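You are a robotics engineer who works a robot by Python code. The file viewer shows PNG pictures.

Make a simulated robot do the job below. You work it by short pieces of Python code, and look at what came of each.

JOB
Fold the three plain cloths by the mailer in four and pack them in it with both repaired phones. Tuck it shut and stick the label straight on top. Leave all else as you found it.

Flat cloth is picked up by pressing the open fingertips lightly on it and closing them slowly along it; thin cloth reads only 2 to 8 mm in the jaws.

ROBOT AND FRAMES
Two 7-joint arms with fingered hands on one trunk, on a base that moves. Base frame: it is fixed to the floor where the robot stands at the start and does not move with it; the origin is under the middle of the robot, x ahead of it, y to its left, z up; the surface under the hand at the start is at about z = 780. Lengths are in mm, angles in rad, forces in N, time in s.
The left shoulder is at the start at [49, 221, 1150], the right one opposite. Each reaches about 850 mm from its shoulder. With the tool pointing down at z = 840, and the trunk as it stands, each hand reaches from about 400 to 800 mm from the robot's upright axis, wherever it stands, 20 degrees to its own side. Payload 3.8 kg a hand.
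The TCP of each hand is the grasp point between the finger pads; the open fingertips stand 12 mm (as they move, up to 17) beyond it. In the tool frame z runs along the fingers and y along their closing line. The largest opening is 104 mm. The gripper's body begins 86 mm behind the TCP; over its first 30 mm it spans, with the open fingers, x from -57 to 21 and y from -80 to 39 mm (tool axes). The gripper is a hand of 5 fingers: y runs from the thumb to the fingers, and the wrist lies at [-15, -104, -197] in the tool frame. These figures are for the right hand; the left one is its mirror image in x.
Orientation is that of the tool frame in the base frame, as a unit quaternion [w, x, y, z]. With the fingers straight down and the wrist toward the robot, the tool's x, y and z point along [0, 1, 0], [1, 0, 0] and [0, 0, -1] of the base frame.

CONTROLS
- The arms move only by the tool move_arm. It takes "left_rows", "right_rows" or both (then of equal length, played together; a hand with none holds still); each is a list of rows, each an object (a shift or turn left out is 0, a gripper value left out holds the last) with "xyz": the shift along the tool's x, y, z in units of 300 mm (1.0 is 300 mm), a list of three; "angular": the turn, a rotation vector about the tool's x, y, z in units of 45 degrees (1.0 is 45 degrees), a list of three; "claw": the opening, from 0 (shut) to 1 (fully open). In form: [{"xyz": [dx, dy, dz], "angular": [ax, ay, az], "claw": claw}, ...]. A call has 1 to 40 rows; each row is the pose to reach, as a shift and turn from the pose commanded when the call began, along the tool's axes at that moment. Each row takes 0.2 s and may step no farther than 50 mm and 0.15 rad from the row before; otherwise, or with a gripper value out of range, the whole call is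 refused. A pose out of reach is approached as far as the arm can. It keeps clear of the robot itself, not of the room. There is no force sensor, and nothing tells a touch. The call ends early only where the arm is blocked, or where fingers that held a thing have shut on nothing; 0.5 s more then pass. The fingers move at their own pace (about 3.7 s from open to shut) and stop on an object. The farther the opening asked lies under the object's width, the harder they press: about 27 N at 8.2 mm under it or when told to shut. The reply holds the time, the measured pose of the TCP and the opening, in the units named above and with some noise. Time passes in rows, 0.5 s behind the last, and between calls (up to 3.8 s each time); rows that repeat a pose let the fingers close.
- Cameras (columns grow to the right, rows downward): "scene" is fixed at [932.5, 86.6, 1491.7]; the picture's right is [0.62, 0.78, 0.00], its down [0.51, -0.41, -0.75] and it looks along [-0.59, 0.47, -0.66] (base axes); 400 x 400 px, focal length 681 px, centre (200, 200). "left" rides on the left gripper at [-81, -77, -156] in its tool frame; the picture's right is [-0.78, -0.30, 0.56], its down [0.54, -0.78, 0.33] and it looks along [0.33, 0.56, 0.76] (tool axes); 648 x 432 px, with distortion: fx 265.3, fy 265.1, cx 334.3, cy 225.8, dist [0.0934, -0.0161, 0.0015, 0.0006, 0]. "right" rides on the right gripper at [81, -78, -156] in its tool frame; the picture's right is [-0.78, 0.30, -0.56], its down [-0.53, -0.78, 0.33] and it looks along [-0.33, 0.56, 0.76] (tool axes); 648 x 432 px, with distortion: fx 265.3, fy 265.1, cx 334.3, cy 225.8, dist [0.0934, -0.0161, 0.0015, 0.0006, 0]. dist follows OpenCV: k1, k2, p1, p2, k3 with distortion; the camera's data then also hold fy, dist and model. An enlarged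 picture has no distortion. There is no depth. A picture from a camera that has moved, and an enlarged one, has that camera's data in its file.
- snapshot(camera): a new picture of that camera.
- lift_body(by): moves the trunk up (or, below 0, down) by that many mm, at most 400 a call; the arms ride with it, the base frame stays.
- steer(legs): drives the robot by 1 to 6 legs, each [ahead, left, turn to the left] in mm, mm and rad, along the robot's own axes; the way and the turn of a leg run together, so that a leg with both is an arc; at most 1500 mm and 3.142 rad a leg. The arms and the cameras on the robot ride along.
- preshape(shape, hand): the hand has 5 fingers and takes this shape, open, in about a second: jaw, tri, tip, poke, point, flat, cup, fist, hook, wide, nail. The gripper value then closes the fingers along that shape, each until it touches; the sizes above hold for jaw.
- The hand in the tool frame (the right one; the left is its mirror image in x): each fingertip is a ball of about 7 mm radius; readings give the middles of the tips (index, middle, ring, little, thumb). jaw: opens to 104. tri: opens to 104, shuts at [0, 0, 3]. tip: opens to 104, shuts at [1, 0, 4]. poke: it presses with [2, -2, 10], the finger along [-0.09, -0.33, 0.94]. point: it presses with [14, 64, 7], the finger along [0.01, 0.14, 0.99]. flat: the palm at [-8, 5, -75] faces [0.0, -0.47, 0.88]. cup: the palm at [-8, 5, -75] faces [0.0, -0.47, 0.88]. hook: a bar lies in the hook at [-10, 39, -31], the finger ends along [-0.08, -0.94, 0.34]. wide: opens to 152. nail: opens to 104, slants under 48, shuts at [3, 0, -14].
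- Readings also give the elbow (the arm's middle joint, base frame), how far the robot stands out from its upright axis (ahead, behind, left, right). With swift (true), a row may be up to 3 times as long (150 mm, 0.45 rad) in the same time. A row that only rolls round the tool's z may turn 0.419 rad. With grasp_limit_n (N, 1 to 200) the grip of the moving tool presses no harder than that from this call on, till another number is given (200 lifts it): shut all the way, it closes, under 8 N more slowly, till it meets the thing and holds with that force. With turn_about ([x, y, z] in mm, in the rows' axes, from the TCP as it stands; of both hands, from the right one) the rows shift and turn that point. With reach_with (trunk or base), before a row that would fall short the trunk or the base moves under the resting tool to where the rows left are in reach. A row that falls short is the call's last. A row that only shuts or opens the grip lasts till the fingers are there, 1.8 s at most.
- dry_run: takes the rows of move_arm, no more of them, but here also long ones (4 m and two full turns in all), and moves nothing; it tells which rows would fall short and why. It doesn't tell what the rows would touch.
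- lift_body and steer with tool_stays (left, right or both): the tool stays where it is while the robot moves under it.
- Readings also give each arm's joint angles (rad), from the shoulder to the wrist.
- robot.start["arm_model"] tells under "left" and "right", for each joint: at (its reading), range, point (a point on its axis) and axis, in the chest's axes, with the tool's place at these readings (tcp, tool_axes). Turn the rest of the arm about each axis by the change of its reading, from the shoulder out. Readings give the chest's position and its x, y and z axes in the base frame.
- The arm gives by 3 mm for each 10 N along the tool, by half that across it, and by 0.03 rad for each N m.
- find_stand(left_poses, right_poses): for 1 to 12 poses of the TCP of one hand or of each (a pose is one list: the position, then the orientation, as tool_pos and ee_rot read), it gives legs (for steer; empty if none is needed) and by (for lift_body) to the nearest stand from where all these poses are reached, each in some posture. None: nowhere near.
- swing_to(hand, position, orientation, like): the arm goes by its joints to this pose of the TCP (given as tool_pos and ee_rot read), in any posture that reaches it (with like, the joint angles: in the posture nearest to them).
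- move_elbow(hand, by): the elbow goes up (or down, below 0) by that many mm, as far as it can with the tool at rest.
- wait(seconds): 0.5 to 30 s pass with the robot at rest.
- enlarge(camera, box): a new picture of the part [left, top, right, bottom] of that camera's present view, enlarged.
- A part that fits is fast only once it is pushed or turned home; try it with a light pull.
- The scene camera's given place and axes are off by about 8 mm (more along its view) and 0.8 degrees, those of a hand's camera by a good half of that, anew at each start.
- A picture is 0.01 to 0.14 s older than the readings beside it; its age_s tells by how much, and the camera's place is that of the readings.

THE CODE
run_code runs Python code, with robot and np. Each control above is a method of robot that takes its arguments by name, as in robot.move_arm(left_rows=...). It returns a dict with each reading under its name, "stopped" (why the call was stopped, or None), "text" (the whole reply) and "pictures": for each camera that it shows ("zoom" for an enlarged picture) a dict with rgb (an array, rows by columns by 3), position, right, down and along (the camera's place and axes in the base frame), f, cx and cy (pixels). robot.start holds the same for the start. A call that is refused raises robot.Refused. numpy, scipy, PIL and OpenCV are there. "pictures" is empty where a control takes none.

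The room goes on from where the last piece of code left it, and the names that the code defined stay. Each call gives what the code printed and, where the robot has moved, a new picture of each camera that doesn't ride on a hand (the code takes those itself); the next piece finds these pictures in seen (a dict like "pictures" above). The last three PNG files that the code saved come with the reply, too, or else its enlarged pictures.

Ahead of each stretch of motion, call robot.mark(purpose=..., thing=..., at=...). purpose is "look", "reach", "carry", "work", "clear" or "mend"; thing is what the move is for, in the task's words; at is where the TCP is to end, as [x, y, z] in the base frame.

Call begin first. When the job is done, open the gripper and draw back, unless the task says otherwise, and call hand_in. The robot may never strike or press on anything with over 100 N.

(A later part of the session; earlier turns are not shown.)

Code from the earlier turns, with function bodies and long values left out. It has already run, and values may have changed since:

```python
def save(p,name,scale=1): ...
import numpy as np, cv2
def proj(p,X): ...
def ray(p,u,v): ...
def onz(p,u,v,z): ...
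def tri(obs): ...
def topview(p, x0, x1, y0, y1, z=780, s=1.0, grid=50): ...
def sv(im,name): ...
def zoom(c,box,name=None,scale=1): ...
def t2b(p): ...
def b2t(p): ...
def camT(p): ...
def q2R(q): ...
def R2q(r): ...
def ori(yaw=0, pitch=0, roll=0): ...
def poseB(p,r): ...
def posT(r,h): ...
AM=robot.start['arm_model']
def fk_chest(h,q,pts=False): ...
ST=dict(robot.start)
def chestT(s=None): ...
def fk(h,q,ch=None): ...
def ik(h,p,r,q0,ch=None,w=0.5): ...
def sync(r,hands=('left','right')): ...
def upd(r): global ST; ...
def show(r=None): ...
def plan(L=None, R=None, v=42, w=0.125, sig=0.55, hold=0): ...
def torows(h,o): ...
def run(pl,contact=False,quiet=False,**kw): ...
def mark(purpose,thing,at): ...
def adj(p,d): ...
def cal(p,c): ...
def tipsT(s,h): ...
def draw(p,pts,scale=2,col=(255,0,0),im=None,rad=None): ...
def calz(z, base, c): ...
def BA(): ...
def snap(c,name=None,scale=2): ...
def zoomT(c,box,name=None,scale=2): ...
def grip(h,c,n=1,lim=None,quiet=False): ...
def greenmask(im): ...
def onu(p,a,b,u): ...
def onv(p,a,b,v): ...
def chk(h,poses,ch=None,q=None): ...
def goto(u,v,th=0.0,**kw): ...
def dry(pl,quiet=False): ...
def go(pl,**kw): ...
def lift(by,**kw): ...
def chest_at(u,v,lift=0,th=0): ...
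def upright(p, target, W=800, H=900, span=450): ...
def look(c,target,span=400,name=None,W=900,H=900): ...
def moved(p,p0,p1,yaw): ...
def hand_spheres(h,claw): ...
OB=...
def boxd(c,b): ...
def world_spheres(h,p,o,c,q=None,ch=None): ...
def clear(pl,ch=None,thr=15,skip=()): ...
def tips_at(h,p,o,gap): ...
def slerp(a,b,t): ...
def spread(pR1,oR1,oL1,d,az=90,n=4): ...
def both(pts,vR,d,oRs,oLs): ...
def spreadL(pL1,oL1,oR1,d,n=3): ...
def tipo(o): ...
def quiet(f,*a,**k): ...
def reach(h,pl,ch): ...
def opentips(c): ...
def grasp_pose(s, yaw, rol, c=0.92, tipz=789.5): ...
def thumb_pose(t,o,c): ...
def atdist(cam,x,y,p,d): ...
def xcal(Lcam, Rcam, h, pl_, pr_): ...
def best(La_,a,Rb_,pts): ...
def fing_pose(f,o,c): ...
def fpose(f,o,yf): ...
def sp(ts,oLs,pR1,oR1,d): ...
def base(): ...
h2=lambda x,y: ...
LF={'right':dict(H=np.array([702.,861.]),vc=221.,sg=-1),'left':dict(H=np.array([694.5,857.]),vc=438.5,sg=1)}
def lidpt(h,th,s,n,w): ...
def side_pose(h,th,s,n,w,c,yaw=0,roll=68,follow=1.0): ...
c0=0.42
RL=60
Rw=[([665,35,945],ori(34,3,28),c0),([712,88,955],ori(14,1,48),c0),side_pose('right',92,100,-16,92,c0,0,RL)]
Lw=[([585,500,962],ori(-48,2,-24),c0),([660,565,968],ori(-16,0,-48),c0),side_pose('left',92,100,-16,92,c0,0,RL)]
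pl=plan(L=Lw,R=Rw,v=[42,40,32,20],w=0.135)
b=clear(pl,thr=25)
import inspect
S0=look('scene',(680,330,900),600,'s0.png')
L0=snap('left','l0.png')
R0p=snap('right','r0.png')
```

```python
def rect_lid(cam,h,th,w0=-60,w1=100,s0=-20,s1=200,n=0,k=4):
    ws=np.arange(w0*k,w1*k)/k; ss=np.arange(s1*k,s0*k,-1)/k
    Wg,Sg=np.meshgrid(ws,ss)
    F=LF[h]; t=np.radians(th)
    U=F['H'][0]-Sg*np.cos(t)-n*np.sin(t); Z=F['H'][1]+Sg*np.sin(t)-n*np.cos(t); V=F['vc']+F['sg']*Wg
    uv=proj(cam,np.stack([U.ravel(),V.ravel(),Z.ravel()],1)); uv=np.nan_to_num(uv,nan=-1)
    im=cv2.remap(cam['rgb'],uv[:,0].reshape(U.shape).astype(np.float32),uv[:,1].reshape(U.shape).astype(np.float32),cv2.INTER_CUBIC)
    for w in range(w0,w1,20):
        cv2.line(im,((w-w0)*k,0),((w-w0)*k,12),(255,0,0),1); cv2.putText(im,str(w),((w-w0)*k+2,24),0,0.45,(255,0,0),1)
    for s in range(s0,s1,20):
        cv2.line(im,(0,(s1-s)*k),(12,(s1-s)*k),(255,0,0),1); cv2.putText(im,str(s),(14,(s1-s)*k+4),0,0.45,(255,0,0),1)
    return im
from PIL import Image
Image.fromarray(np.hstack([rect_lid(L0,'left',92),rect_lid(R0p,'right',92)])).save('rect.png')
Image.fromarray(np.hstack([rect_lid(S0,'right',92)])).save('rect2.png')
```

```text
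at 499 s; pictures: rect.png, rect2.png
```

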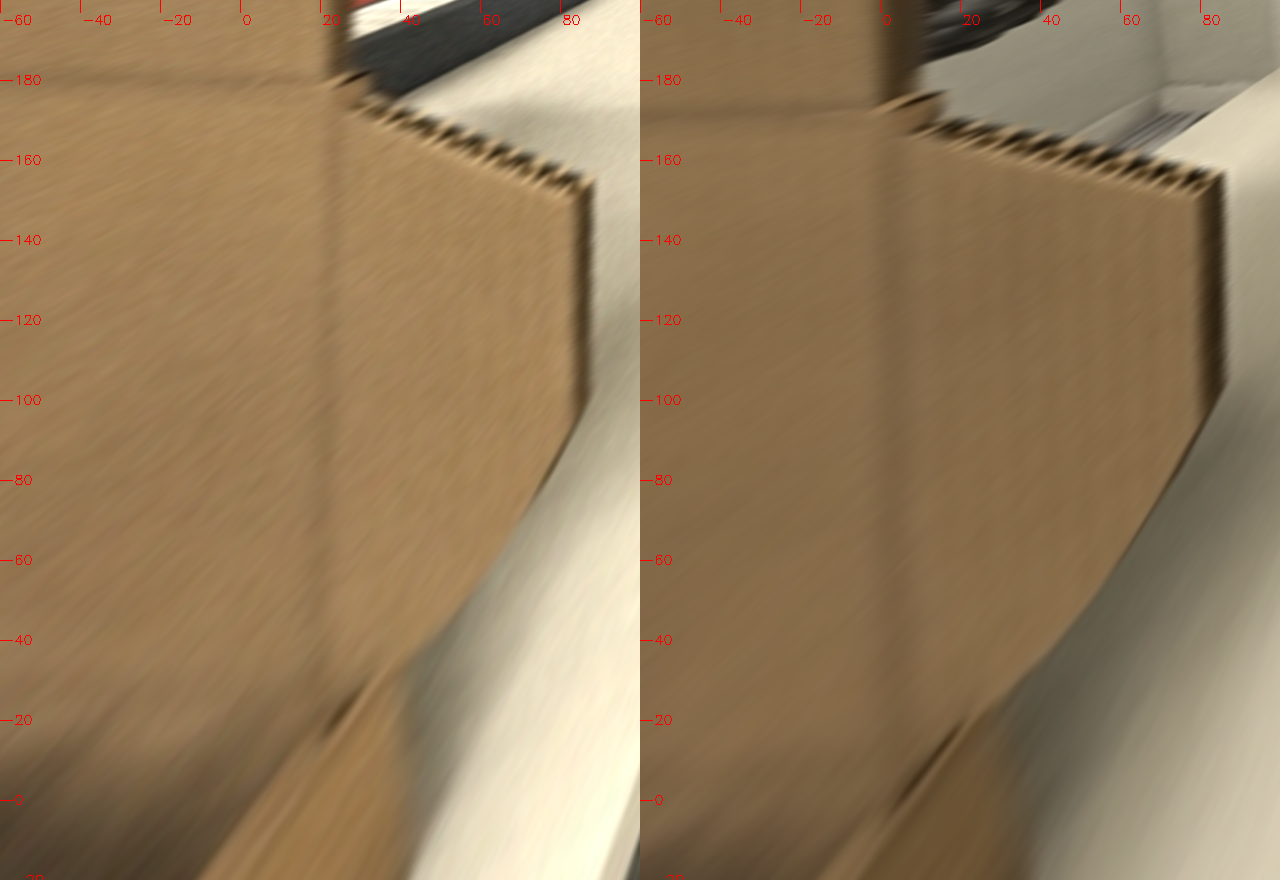

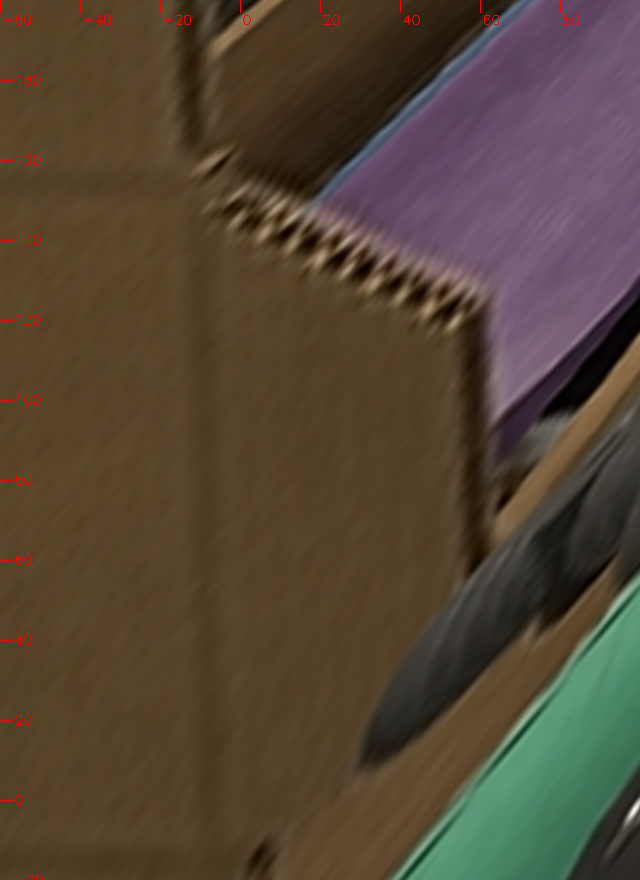

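```python
def sp(h,th,s,n,w,yaw=0,c=None,roll=None): return side_pose(h,th,s,n,w,c0 if c is None else c,yaw,RL if roll is None else roll)
pl=plan(L=[sp('left',92,78,-17,54),None],R=[sp('right',92,76,-15,53),sp('right',92,76,12,51,3)],v=[22,9])
print(len(pl['left']),dry(pl)); bad=clear(pl,thr=8,skip=('flapR','flapL'))
if not bad:
    mark('work','mailer dust flaps',pl['right'][-1][0]); run(pl,contact=True)
    L1=snap('left','l1.png'); R1=snap('right','r1.png'); S1=look('scene',(680,330,930),400,'s1.png')
```

```text
dry 7 rows: every row is in reach
7 True
clearance (mm,row,sphere): ok
left p [743.6 494.6 935.6] y [ 1. -0.  0.] z [ 0.   -0.87 -0.5 ] gap 41.8 q [ 1.3   0.81 -1.23  0.93  2.46 -0.8  -0.12] elb [ 314.  669. 1073.]
right p [722.2 167.3 938.1] y [ 1.    0.05 -0.  ] z [-0.05  0.86 -0.5 ] gap 44.0 q [ 1.1   0.7  -0.98  1.28  1.85 -0.63  0.38] elb [ 321. -135. 1029.]
t 500.4 base [ 64.3 253.7] 0.009 chest [  71.  252. 1158.] bow 7.8 [-230.0, 226.0] stopped None
at 500 s; pictures: scene, l1.png, r1.png, s1.png
```

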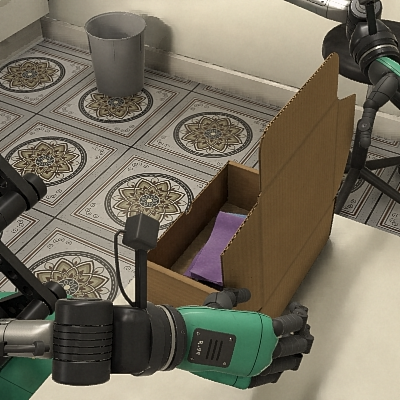

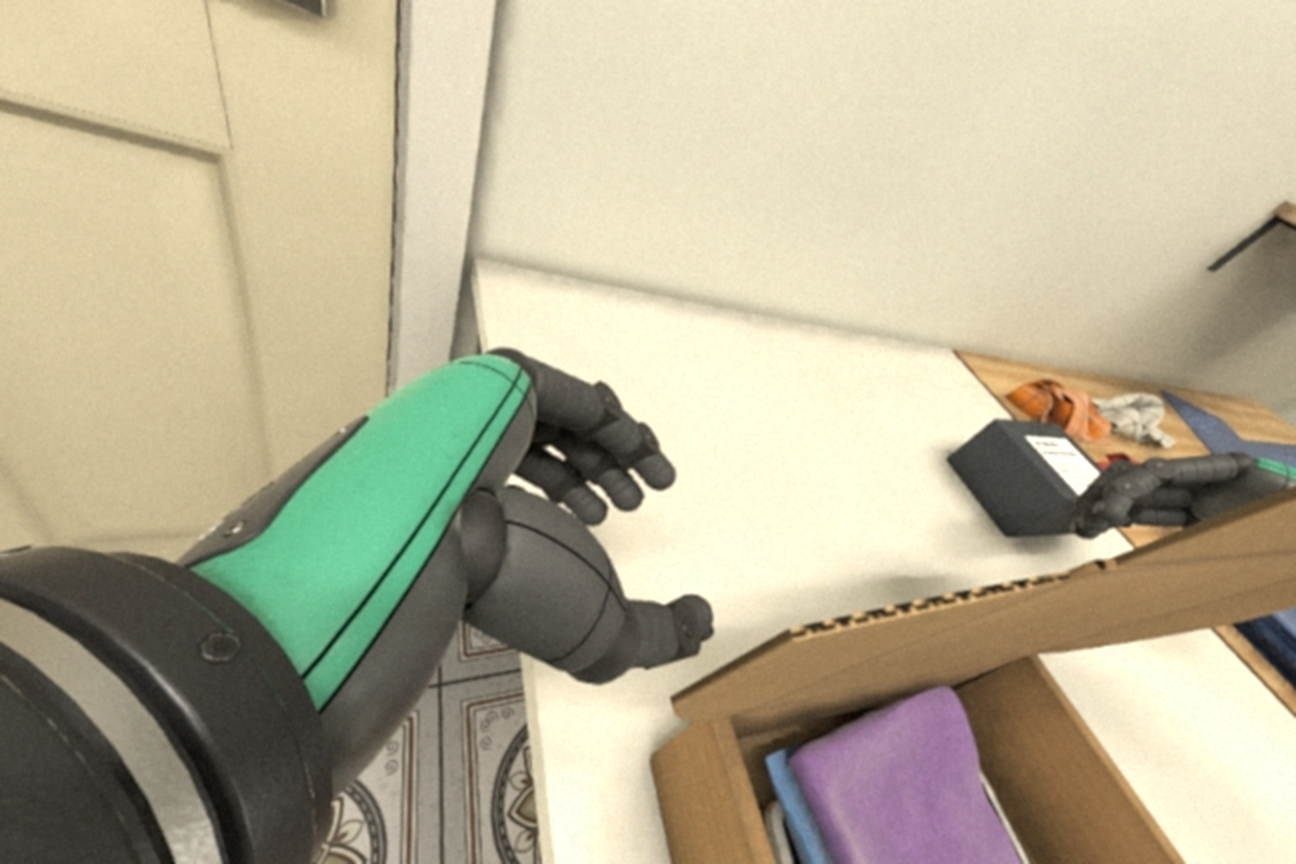

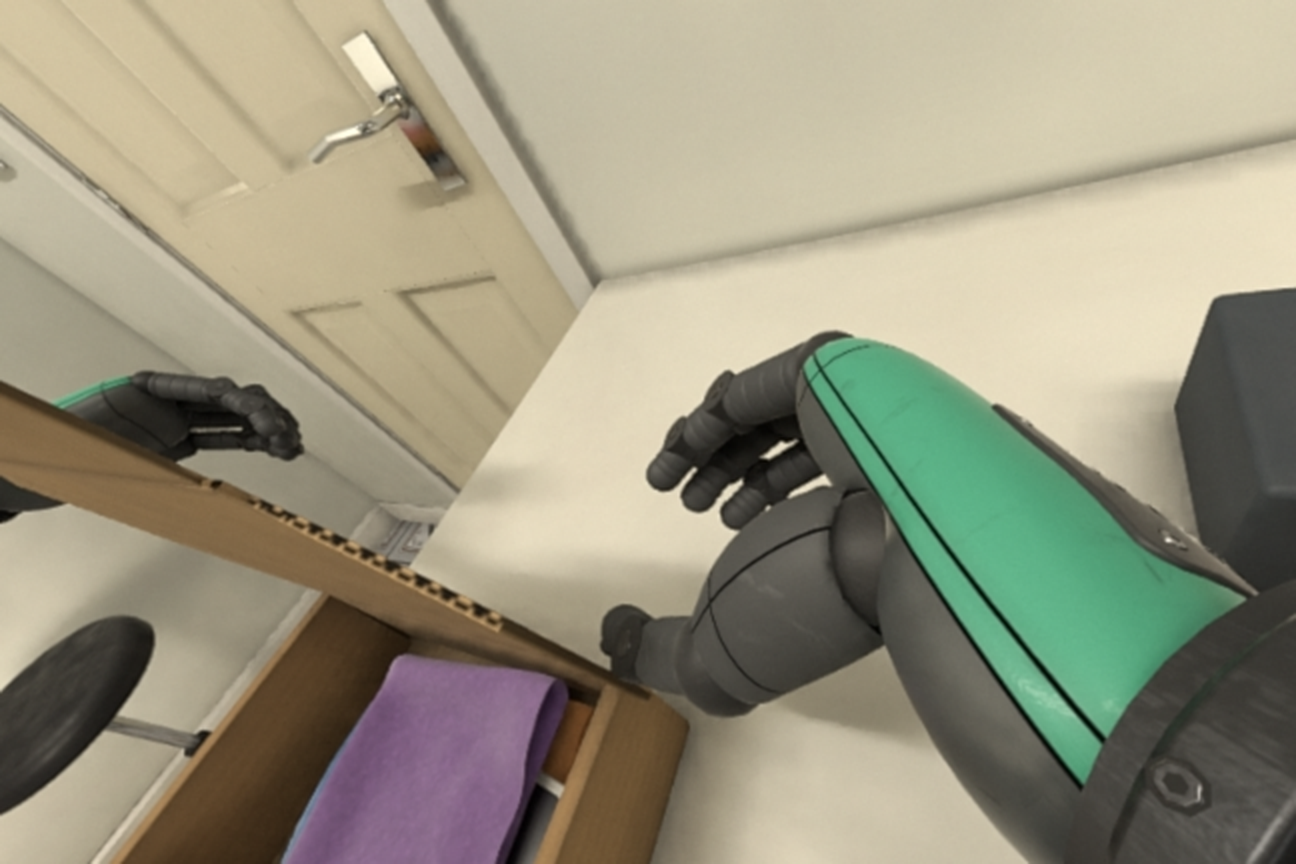

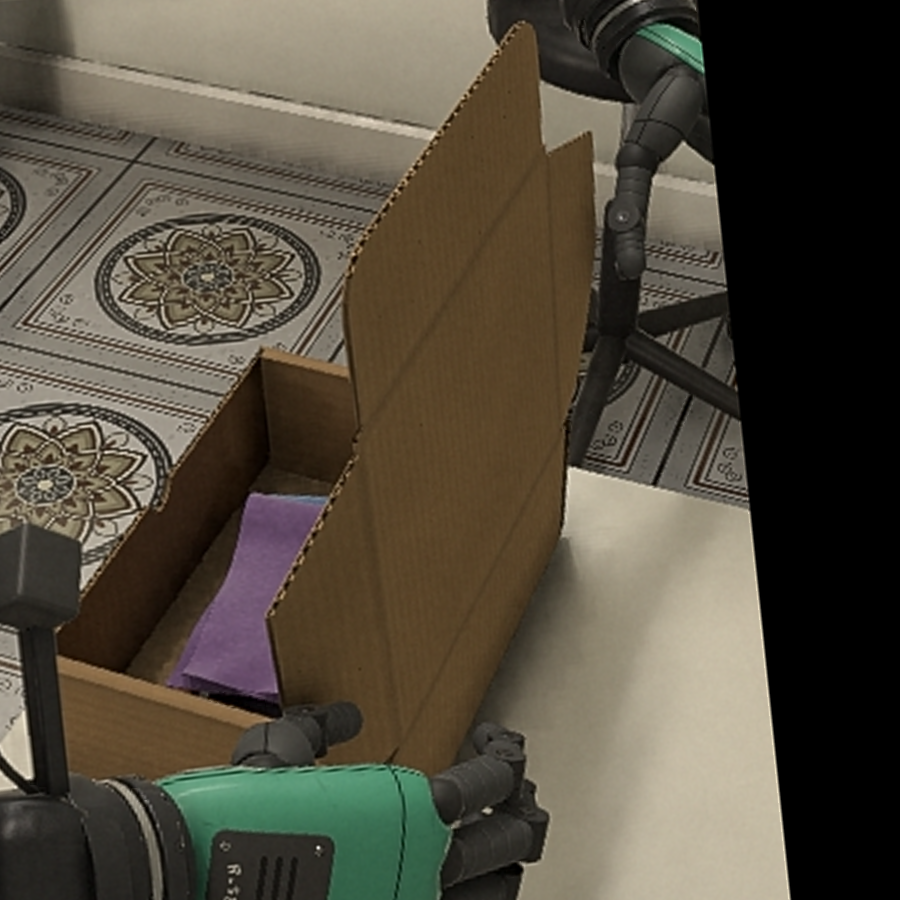

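```python
for nm,a in [('P1 0',[(S0,394,543),(R0p,465/2,600/2)]),('P2 0',[(S0,438,417),(R0p,215/2,538/2)]),('P3 0',[(S0,569,203),(L0,820/2,587/2)]),('P4 0',[(S0,547,215),(L0,1040/2,521/2)]),
             ('P1 1',[(S1,270,612),(R1,500/2,622/2)]),('P2 1',[(S1,357,440),(R1,208/2,485/2)]),('P3 1',[(S1,590,132),(L1,790/2,633/2)]),('P4 1',[(S1,545,152),(L1,1105/2,565/2)])]:
    print(nm,tri(a))
print(tipsT(ST,'right'),tipsT(ST,'left'))
print(R1['position'],L1['position'],S1['position'])
```

```text
P1 0 (array([ 711.56,  150.14, 1002.  ]), array([1.77, 1.77]))
P2 0 (array([ 710.46,  218.11, 1031.85]), array([2.43, 2.43]))
P3 0 (array([707.18, 507.08, 992.38]), array([0.94, 0.94]))
P4 0 (array([ 708.79,  437.24, 1024.4 ]), array([1.34, 1.34]))
P1 1 (array([673.52, 152.99, 999.36]), array([2.16, 2.16]))
P2 1 (array([ 681.02,  216.73, 1031.22]), array([3.28, 3.28]))
P3 1 (array([689.79, 507.22, 993.06]), array([1.28, 1.28]))
P4 1 (array([ 686.31,  436.06, 1023.47]), array([2.39, 2.39]))
[[750.77 175.74 942.04]
 [751.38 167.87 926.39]
 [752.7  154.19 914.  ]
 [754.63 136.88 906.49]
 [693.29 168.02 936.11]] [[772.03 488.55 938.39]
 [773.16 496.34 924.3 ]
 [772.7  508.43 912.57]
 [775.03 526.55 903.99]
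 [714.74 492.66 934.61]]
[ 655.24   72.79 1080.23] [ 661.41  590.32 1088.12] [ 890.39 -280.3  1487.18]
at 500 s; pictures: none, as the robot has not moved
```

```python
print(onz(S0,322,352,857),onz(S1,263,349,857))
print('right back inner corner', onz(R0p,557/2,731/2,861), onz(R1,608/2,685/2,861))
print('left', onz(L0,752/2,710/2,857), onz(L1,718/2,716/2,857))
a=topview(S0,500,760,170,480,857,2); b=topview(S1,500,760,170,480,857,2)
print(type(a))
```

```text
[533.24 449.52 857.  ] [530.83 455.57 857.  ]
right back inner corner [703.25 213.54 861.  ] [690.88 218.63 861.  ]
left [699.48 451.27 857.  ] [697.69 447.09 857.  ]
<class 'numpy.ndarray'>
at 500 s; pictures: none, as the robot has not moved
```

```python
Image.fromarray(np.hstack([a,b])).save('t.png')
a=topview(R0p,560,760,170,480,861,2); b=topview(R1,560,760,170,480,861,2)
Image.fromarray(np.vstack([a,b])).save('t2.png')
a=topview(L0,560,760,170,480,857,2); b=topview(L1,560,760,170,480,857,2)
Image.fromarray(np.vstack([a,b])).save('t3.png')
```

```text
at 500 s; pictures: t.png, t2.png, t3.png
```

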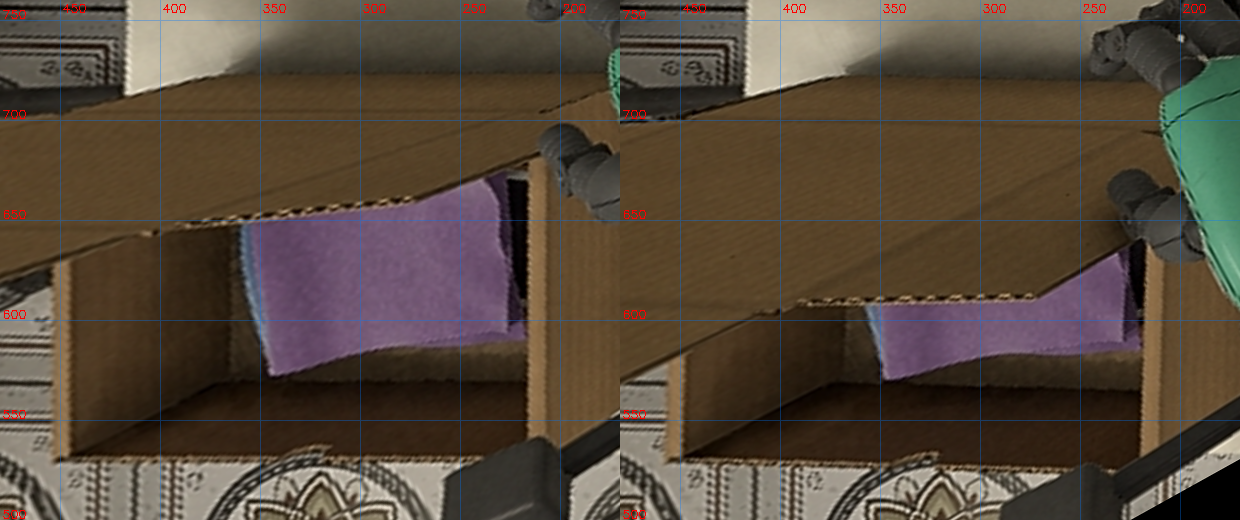

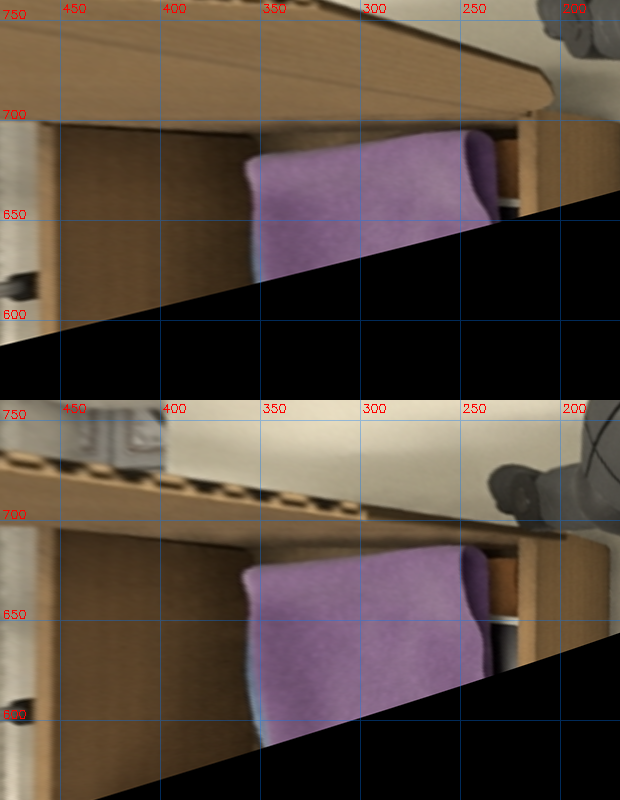

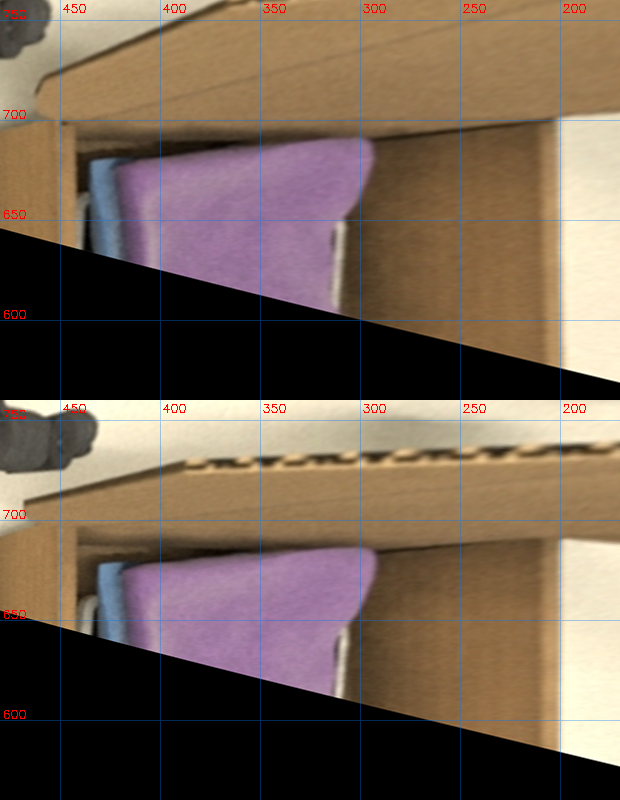

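```python
def tp(h,th,s,n,w,yaw=0,c=None,roll=60):
    sg=LF[h]['sg']; return (lidpt(h,th,s,n,w),ori(-sg*yaw,0,-sg*roll),c)
# reach check for the coming twist
for h in('left','right'):
    print(h, ori(-LF[h]['sg']*55,0,-LF[h]['sg']*60).apply([0,0,1]).round(2))
    ps=[tp(h,92,115,8+47*np.sin(np.radians(f)),47*np.cos(np.radians(f)),y,0.0) for f,y in[(0,5),(30,35),(60,55),(90,60)]]+[tp(h,92,115,67,-40,55,0.3)]
    print(chk(h,ps,None))
```

```text
left [-0.71 -0.5  -0.5 ]
Traceback (most recent call last):
  File "code192", line 7, in <module>
    print(chk(h,ps,None))
          ~~~^^^^^^^^^^^
  File "code24", line 5, in chk
    for p,o in poses:
        ^^^
ValueError: too many values to unpack (expected 2)
at 500 s; pictures: none, as the robot has not moved
```

```python
def tp(h,th,s,n,w,yaw=0,c=None,roll=60):
    sg=LF[h]['sg']; return (lidpt(h,th,s,n,w),ori(sg*yaw,0,-sg*roll),c)
for h in('left','right'):
    ps=[tp(h,92,115,8+47*np.sin(np.radians(f)),47*np.cos(np.radians(f)),y,0.0) for f,y in[(0,5),(30,35),(60,55),(90,60)]]+[tp(h,92,115,67,-40,55,0.3)]
    print(h); print(chk(h,[p[:2] for p in ps],None))
```

```text
left
left [691. 486. 972.] err 0.0 0.0 q [ 1.32  1.12 -1.32  1.44  2.36 -0.53  0.17] elb [ 252.  724. 1101.] wr [ 571.  654. 1058.]
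left [667. 479. 973.] err 5.1 0.073 q [ 2.24  1.13 -2.54  1.94  2.83  0.4   0.21] elb [ 239.  732. 1202.] wr [ 480.  575. 1040.]
left [650. 462. 974.] err 16.0 0.228 q [ 2.13  1.07 -2.54  2.12  2.83  0.94  0.31] elb [ 258.  723. 1194.] wr [ 430.  515. 1005.]
left [644. 438. 974.] err 0.0 0.0 q [ 0.25 -0.05 -0.1   2.17  2.83  1.15 -1.69] elb [171. 457. 866.] wr [ 437.  437. 1059.]
left [632. 398. 974.] err 0.0 0.0 q [ 0.21 -0.14 -0.14  2.2   2.83  1.13 -1.79] elb [159. 428. 867.] wr [ 426.  415. 1060.]
[ 0.21 -0.14 -0.14  2.2   2.83  1.13 -1.79]
right
right [698. 174. 976.] err 0.0 0.0 q [ 1.08  0.83 -0.98  1.6   1.41 -0.53  0.97] elb [ 298. -166. 1040.] wr [ 579.    5. 1062.]
right [675. 180. 977.] err 0.0 0.0 q [ 0.7   0.63 -0.67  1.98  0.22 -0.99  1.92] elb [ 265. -125.  956.] wr [ 487.   94. 1063.]
right [657. 198. 978.] err 0.0 0.0 q [ 0.69  0.41 -0.77  2.02 -0.23 -1.41  2.18] elb [277. -64. 929.] wr [ 451.  181. 1063.]
right [651. 221. 978.] err 0.0 0.0 q [ 0.72  0.3  -0.84  1.97 -0.36 -1.53  2.23] elb [287. -32. 925.] wr [ 444.  222. 1064.]
right [639. 261. 978.] err 0.0 0.0 q [ 0.73  0.25 -0.89  1.96 -0.35 -1.51  2.21] elb [291. -18. 924.] wr [ 433.  244. 1064.]
[ 0.73  0.25 -0.89  1.96 -0.35 -1.51  2.21]
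at 500 s; pictures: none, as the robot has not moved
```

```python
for h in('left','right'): print([ (j['range']) for j in robot.start['arm_model'][h]['joints']] if 'joints' in robot.start['arm_model'][h] else robot.start['arm_model'][h].keys())
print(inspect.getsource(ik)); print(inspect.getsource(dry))
def twist(h,n0,roll=60,ymax=55):
    W=[tp(h,92,115,n0,90,0,None,roll),tp(h,92,115,n0,47,5,None,roll)]
    W+=[tp(h,92,115,n0+47*np.sin(np.radians(f)),47*np.cos(np.radians(f)),y,None,roll) for f,y in[(30,30),(60,ymax-5),(90,ymax)]]+[tp(h,92,115,n0+59,-40,ymax,None,roll)]
    return W
for h in('left','right'):
    pl=plan(**{h[0].upper():twist(h,8)},v=30,w=0.11); print(h,len(pl[h]),dry(pl))
```

```text
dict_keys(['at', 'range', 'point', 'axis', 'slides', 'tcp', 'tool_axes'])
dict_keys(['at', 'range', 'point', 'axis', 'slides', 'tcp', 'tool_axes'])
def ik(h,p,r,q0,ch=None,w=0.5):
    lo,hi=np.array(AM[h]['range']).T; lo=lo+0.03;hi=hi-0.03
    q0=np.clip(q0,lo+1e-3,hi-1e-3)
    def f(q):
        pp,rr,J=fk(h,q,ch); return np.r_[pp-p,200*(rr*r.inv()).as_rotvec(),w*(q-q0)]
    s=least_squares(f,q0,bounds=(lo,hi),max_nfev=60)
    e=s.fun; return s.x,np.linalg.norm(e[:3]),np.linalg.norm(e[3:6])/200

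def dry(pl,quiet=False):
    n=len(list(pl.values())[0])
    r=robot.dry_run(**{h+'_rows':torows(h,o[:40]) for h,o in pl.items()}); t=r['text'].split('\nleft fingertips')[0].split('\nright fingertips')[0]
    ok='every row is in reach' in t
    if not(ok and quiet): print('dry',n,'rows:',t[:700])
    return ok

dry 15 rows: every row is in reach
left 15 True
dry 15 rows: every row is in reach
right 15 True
at 500 s; pictures: scene
```

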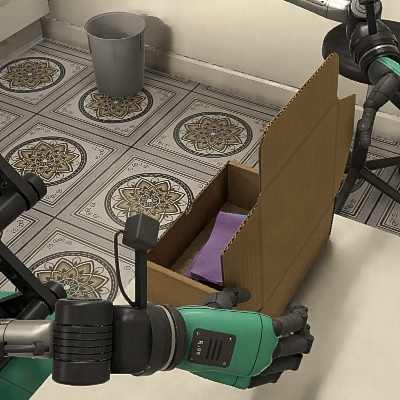

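```python
print(np.round(AM['left']['range'],2).tolist())
for h in('left','right'):
  for roll in (60,75,45):
    pl=plan(**{h[0].upper():twist(h,8,roll)},v=15,w=0.055); q=np.array(ST[h+'_joint angles']); out=[]
    for i,(p,o,c) in enumerate(pl[h]):
        q,e1,e2=ik(h,p,o,q,None)
        if i%3==0 or i==len(pl[h])-1: out.append((i,round(e1,1),np.round(q[4:],2).tolist(),int(fk(h,q,None)[2][3][2])))
    print(h,roll); [print('  ',x) for x in out]
```

```text
[[-1.15, 2.97], [-0.4, 2.57], [-2.57, 2.57], [0.03, 2.51], [-2.86, 2.86], [-2.01, 2.01], [-3.0, 3.0]]
left 60
   (0, np.float64(0.0), [2.45, -0.79, -0.11], 1074)
   (3, np.float64(0.0), [2.46, -0.77, -0.05], 1086)
   (6, np.float64(0.0), [2.43, -0.67, 0.04], 1096)
   (9, np.float64(0.0), [2.28, -0.43, 0.29], 1107)
   (12, np.float64(0.0), [1.8, -0.2, 0.91], 1131)
   (15, np.float64(0.0), [0.79, -0.32, 1.9], 1113)
   (18, np.float64(0.0), [0.4, -0.55, 2.31], 1102)
   (21, np.float64(0.0), [0.23, -0.81, 2.5], 1092)
   (24, np.float64(0.0), [0.13, -1.12, 2.61], 1072)
   (27, np.float64(0.0), [0.08, -1.28, 2.63], 1056)
   (28, np.float64(0.0), [0.08, -1.3, 2.63], 1055)
left 75
   (0, np.float64(0.0), [2.47, -0.8, -0.12], 1072)
   (3, np.float64(0.0), [2.62, -0.83, -0.15], 1066)
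   (6, np.float64(0.0), [2.72, -0.75, -0.15], 1064)
   (9, np.float64(0.0), [2.72, -0.47, -0.1], 1067)
   (12, np.float64(0.0), [2.74, -0.19, -0.05], 1076)
   (15, np.float64(0.0), [2.77, 0.1, -0.03], 1088)
   (18, np.float64(0.0), [2.83, 0.39, -0.05], 1093)
   (21, np.float64(0.0), [2.83, 0.71, 0.05], 1113)
   (24, np.float64(1.6), [2.83, 0.96, -0.29], 1019)
   (27, np.float64(0.0), [2.8, 1.03, -0.61], 944)
   (28, np.float64(0.0), [2.79, 1.04, -0.62], 942)
left 45
   (0, np.float64(0.0), [2.44, -0.79, -0.1], 1076)
   (3, np.float64(0.0), [2.27, -0.73, 0.07], 1104)
   (6, np.float64(0.0), [2.07, -0.67, 0.3], 1123)
   (9, np.float64(0.0), [1.78, -0.53, 0.7], 1132)
   (12, np.float64(0.0), [1.34, -0.5, 1.23], 1137)
   (15, np.float64(0.0), [0.95, -0.61, 1.69], 1134)
   (18, np.float64(0.0), [0.7, -0.79, 2.02], 1130)
   (21, np.float64(0.0), [0.56, -1.01, 2.25], 1126)
   (24, np.float64(0.0), [0.48, -1.27, 2.44], 1120)
   (27, np.float64(0.0), [0.45, -1.4, 2.51], 1114)
   (28, np.float64(0.0), [0.45, -1.42, 2.52], 1114)
right 60
   (0, np.float64(0.0), [1.84, -0.62, 0.4], 1030)
   (3, np.float64(0.0), [1.82, -0.6, 0.52], 1045)
   (6, np.float64(0.0), [1.57, -0.5, 0.85], 1053)
   (9, np.float64(0.0), [1.05, -0.51, 1.39], 1043)
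   (12, np.float64(0.0), [0.63, -0.66, 1.77], 1018)
   (15, np.float64(0.0), [0.35, -0.86, 2.0], 997)
   (18, np.float64(0.0), [0.13, -1.07, 2.15], 979)
   (21, np.float64(0.0), [-0.05, -1.29, 2.25], 963)
   (24, np.float64(0.0), [-0.21, -1.49, 2.32], 951)
   (27, np.float64(0.0), [-0.26, -1.54, 2.33], 948)
right 75
   (0, np.float64(0.0), [1.86, -0.62, 0.38], 1028)
   (3, np.float64(0.0), [2.01, -0.6, 0.32], 1016)
   (6, np.float64(0.0), [2.05, -0.5, 0.37], 1010)
   (9, np.float64(0.0), [1.73, -0.21, 0.83], 1034)
   (12, np.float64(0.0), [0.8, -0.4, 1.52], 970)
   (15, np.float64(0.0), [0.39, -0.58, 1.71], 923)
   (18, np.float64(0.0), [0.05, -0.73, 1.82], 892)
   (21, np.float64(0.0), [-0.27, -0.84, 1.91], 873)
   (24, np.float64(0.0), [-0.61, -0.94, 2.02], 866)
   (27, np.float64(0.0), [-0.76, -0.98, 2.08], 868)
   (28, np.float64(0.0), [-0.78, -0.98, 2.08], 868)
right 45
   (0, np.float64(0.0), [1.83, -0.62, 0.42], 1032)
   (3, np.float64(0.0), [1.62, -0.66, 0.66], 1062)
   (6, np.float64(0.0), [1.39, -0.71, 0.91], 1077)
   (9, np.float64(0.0), [1.09, -0.74, 1.28], 1073)
   (12, np.float64(0.0), [0.81, -0.85, 1.61], 1065)
   (15, np.float64(0.0), [0.6, -1.02, 1.87], 1057)
   (18, np.float64(0.0), [0.44, -1.21, 2.06], 1049)
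   (21, np.float64(0.0), [0.33, -1.42, 2.21], 1041)
   (24, np.float64(0.0), [0.23, -1.64, 2.34], 1034)
   (27, np.float64(0.0), [0.19, -1.72, 2.38], 1031)
   (28, np.float64(0.0), [0.19, -1.73, 2.38], 1031)
at 500 s; pictures: none, as the robot has not moved
```

```python
RL2=53
Lw=[side_pose('left',92,100,-14,90,c0,0,56),tp('left',92,115,6,92,5,0.42,RL2)]
Rw=[side_pose('right',92,95,-2,90,c0,1,56),tp('right',92,115,17,92,5,0.42,RL2)]
pl=plan(L=Lw,R=Rw,v=22,sig=0.4)
for i in range(len(pl['left'])):
    print(i,[np.round(pl[h][i][0]+pl[h][i][1].apply([0,-30,3]),0) for h in('left','right')])
bad=clear(pl,thr=8,skip=('flapR','flapL'))
if not bad and dry(pl):
    mark('reach','mailer dust flaps',pl['right'][-1][0]); run(pl)
    L2=snap('left','l2.png'); R2=snap('right','r2.png'); S2=look('scene',(680,330,930),400,'s2.png')
```

```text
0 [array([713., 499., 939.]), array([695., 163., 941.])]
1 [array([712., 515., 948.]), array([701., 146., 949.])]
2 [array([707., 527., 957.]), array([702., 133., 957.])]
3 [array([690., 527., 963.]), array([686., 132., 964.])]
4 [array([671., 526., 968.]), array([667., 133., 972.])]
5 [array([663., 525., 970.]), array([659., 134., 975.])]
clearance (mm,row,sphere): ok
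dry 6 rows: every row is in reach
left p [692.9 530.2 972. ] y [ 1.    0.08 -0.  ] z [ 0.07 -0.8  -0.6 ] gap 41.8 q [ 1.4   1.14 -1.37  1.37  2.28 -0.64  0.17] elb [ 250.  728. 1114.]
right p [688.9 128.  976.2] y [ 1.   -0.08 -0.  ] z [ 0.07  0.8  -0.6 ] gap 44.4 q [ 1.21  0.97 -1.12  1.64  1.51 -0.56  0.92] elb [ 285. -194. 1075.]
t 502.3 base [ 64.3 253.7] 0.009 chest [  71.  252. 1157.] bow 7.8 [-230.0, 226.0] stopped None
at 502 s; pictures: scene, l2.png, r2.png, s2.png
```

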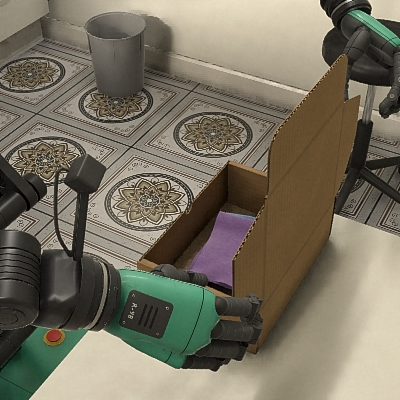

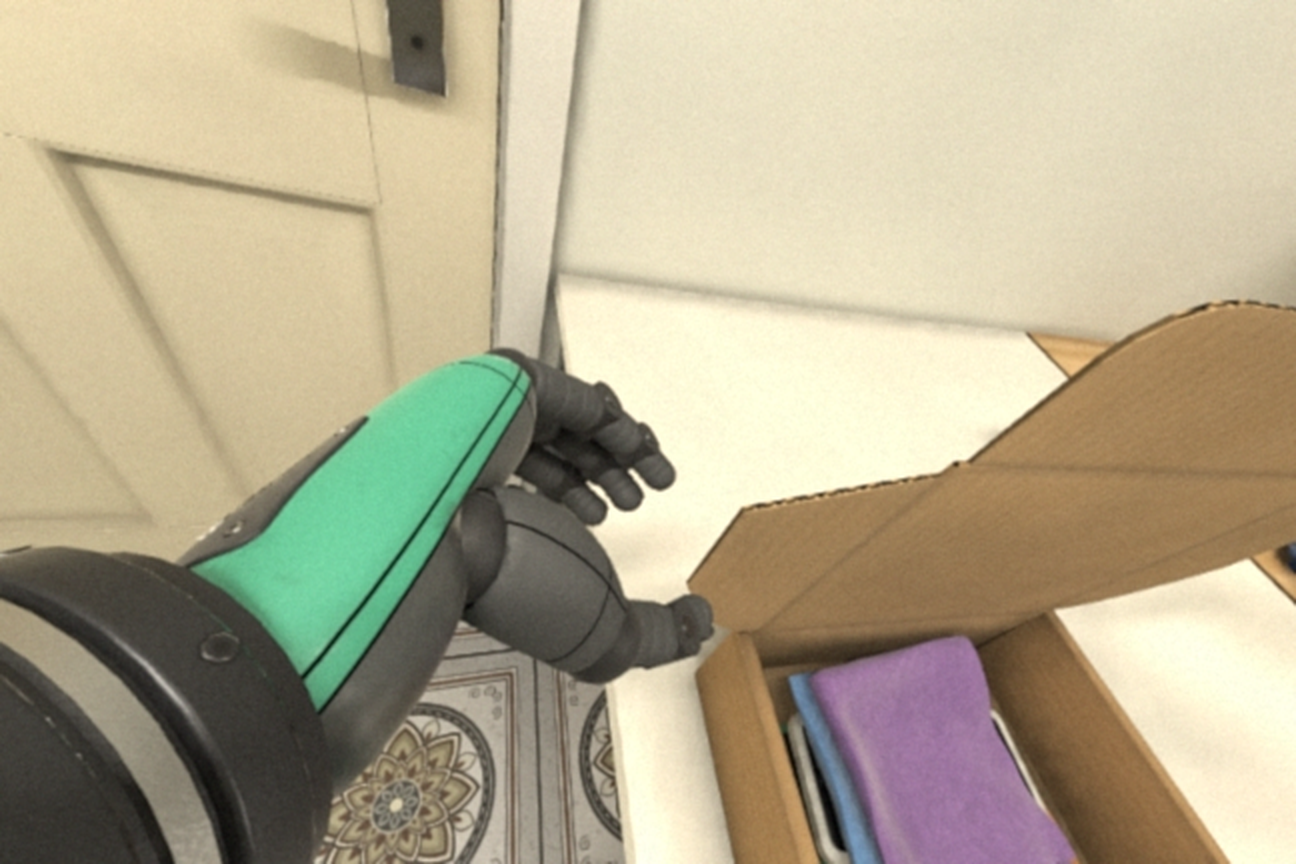

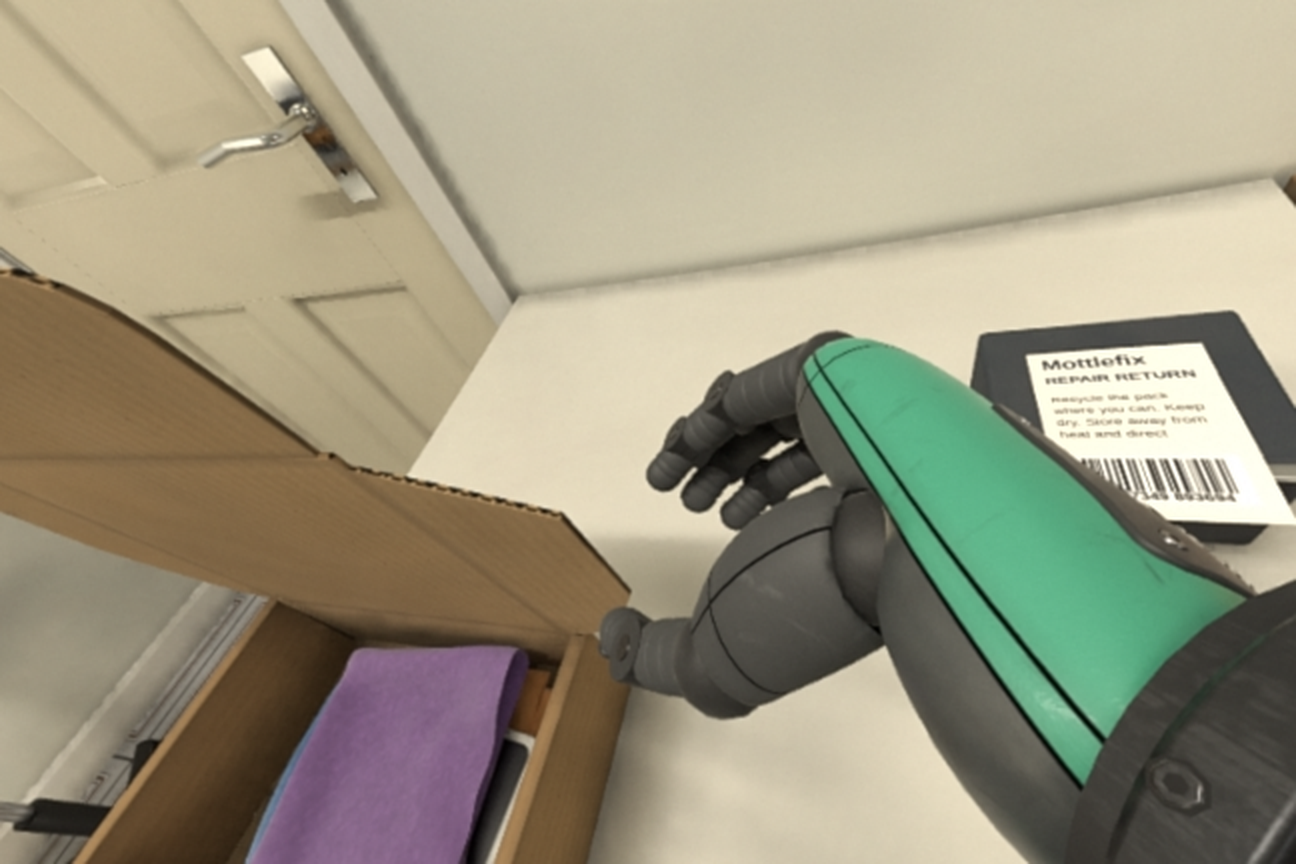

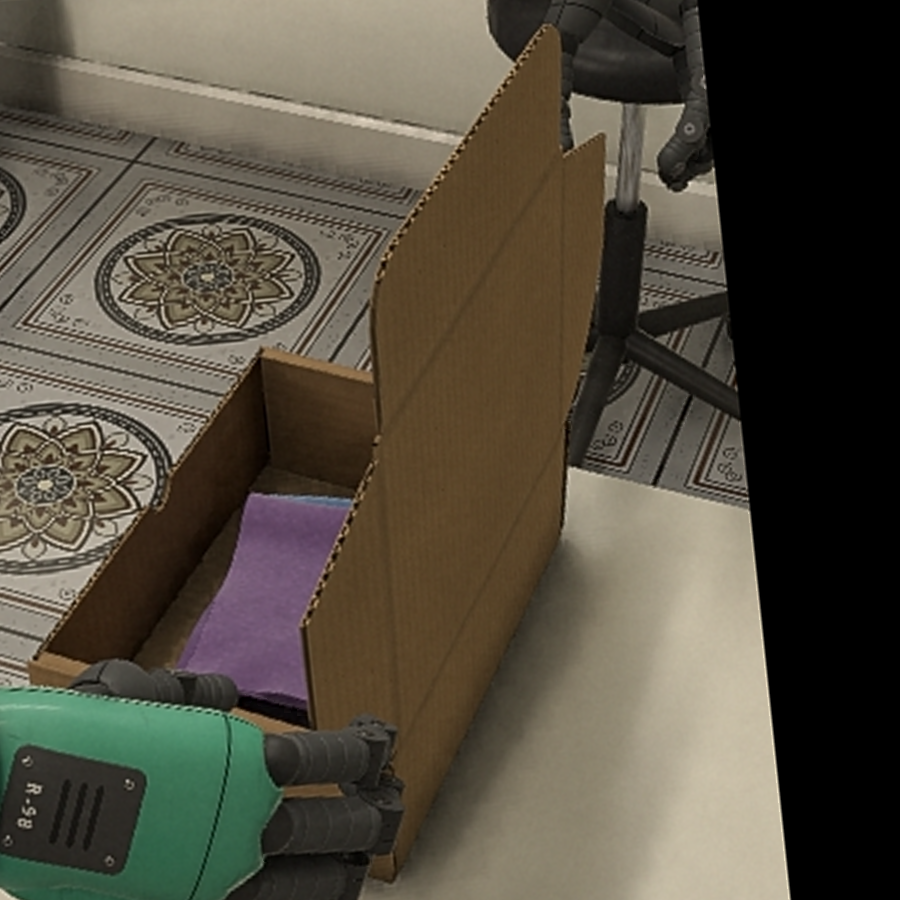

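```python
for nm,a in [('P1',[(S2,305,626),(R2,560/2,515/2)]),('P2',[(S2,378,441),(R2,322/2,456/2)]),('P3',[(S2,604,134),(L2,743/2,509/2)]),('P4',[(S2,562,154),(L2,962/2,464/2)])]:
    print(nm,tri(a))
print('right flap lower corner',onv(R2,630/2,592/2,150),'left',onv(L2,688/2,583/2,507))
print('rim corners',onz(R2,578/2,634/2,861),onz(R2,277/2,601/2,861),onz(L2,742/2,632/2,857),onz(L2,1050/2,612/2,857))
print('scene corners',onz(S2,263,349,857),onz(S2,30,662,857))
```

```text
P1 (array([687.44, 153.59, 996.93]), array([2.74, 2.74]))
P2 (array([ 688.33,  223.16, 1028.66]), array([3.6, 3.6]))
P3 (array([696.08, 507.32, 992.4 ]), array([2.12, 2.12]))
P4 (array([ 694.2 ,  435.49, 1023.33]), array([2.65, 2.65]))
right flap lower corner [685.96 150.   945.38] left [694.61 507.   931.42]
rim corners [694.11 215.31 861.  ] [695.02 450.47 861.  ] [695.41 447.49 857.  ] [688.9  206.03 857.  ]
scene corners [530.83 455.57 857.  ] [522.61 212.27 857.  ]
at 502 s; pictures: none, as the robot has not moved
```

```python
LF['right'].update(H=np.array([691.,861.]),vc=219.5); LF['left'].update(H=np.array([696.,857.]),vc=437.5)
pl=plan(L=[tp('left',89,114,-1,47,3,0.22,RL2)],R=[tp('right',89,114,2,47,7,0.22,RL2)],v=14)
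print(pl['left'][-1][0],pl['right'][-1][0])
if dry(pl):
    mark('reach','mailer dust flaps',pl['right'][-1][0]); run(pl)
    grip(['left','right'],0.0,1,20)
    L3=snap('left','l3.png'); R3=snap('right','r3.png'); S3=look('scene',(680,330,930),400,'s3.png')
```

```text
[695.01 484.5  971.  ] [687.01 172.5  974.95]
dry 5 rows: every row is in reach
left p [695.  484.2 970.9] y [ 1.    0.05 -0.  ] z [ 0.04 -0.8  -0.6 ] gap 22.6 q [ 1.42  1.09 -1.39  1.42  2.2  -0.59  0.27] elb [ 264.  720. 1112.]
right p [686.8 173.2 975.7] y [ 0.99 -0.12 -0.  ] z [ 0.09  0.79 -0.6 ] gap 24.4 q [ 1.23  0.9  -1.15  1.7   1.22 -0.57  1.22] elb [ 300. -178. 1069.]
t 504.5 base [ 64.3 253.7] 0.009 chest [  71.  252. 1157.] bow 7.8 [-230.0, 226.0] stopped None
left gap 0.0 dp [ 0.3 -1.  -0.2] [[-2.2, 2.8, 3.0], [11.2, 3.9, 3.4], [26.4, 4.6, -0.2], [43.0, 2.6, -12.1], [0.0, -9.2, 1.8]] t 506.5 None
right gap 0.7 dp [ 0.3  0.4 -0.1] [[7.4, 4.6, 3.1], [-11.6, 5.6, 4.0], [-26.7, 6.5, 0.3], [-42.0, 1.6, -11.1], [-0.3, -7.6, 1.7]] t 506.5 None
at 506 s; pictures: scene, l3.png, r3.png, s3.png
```

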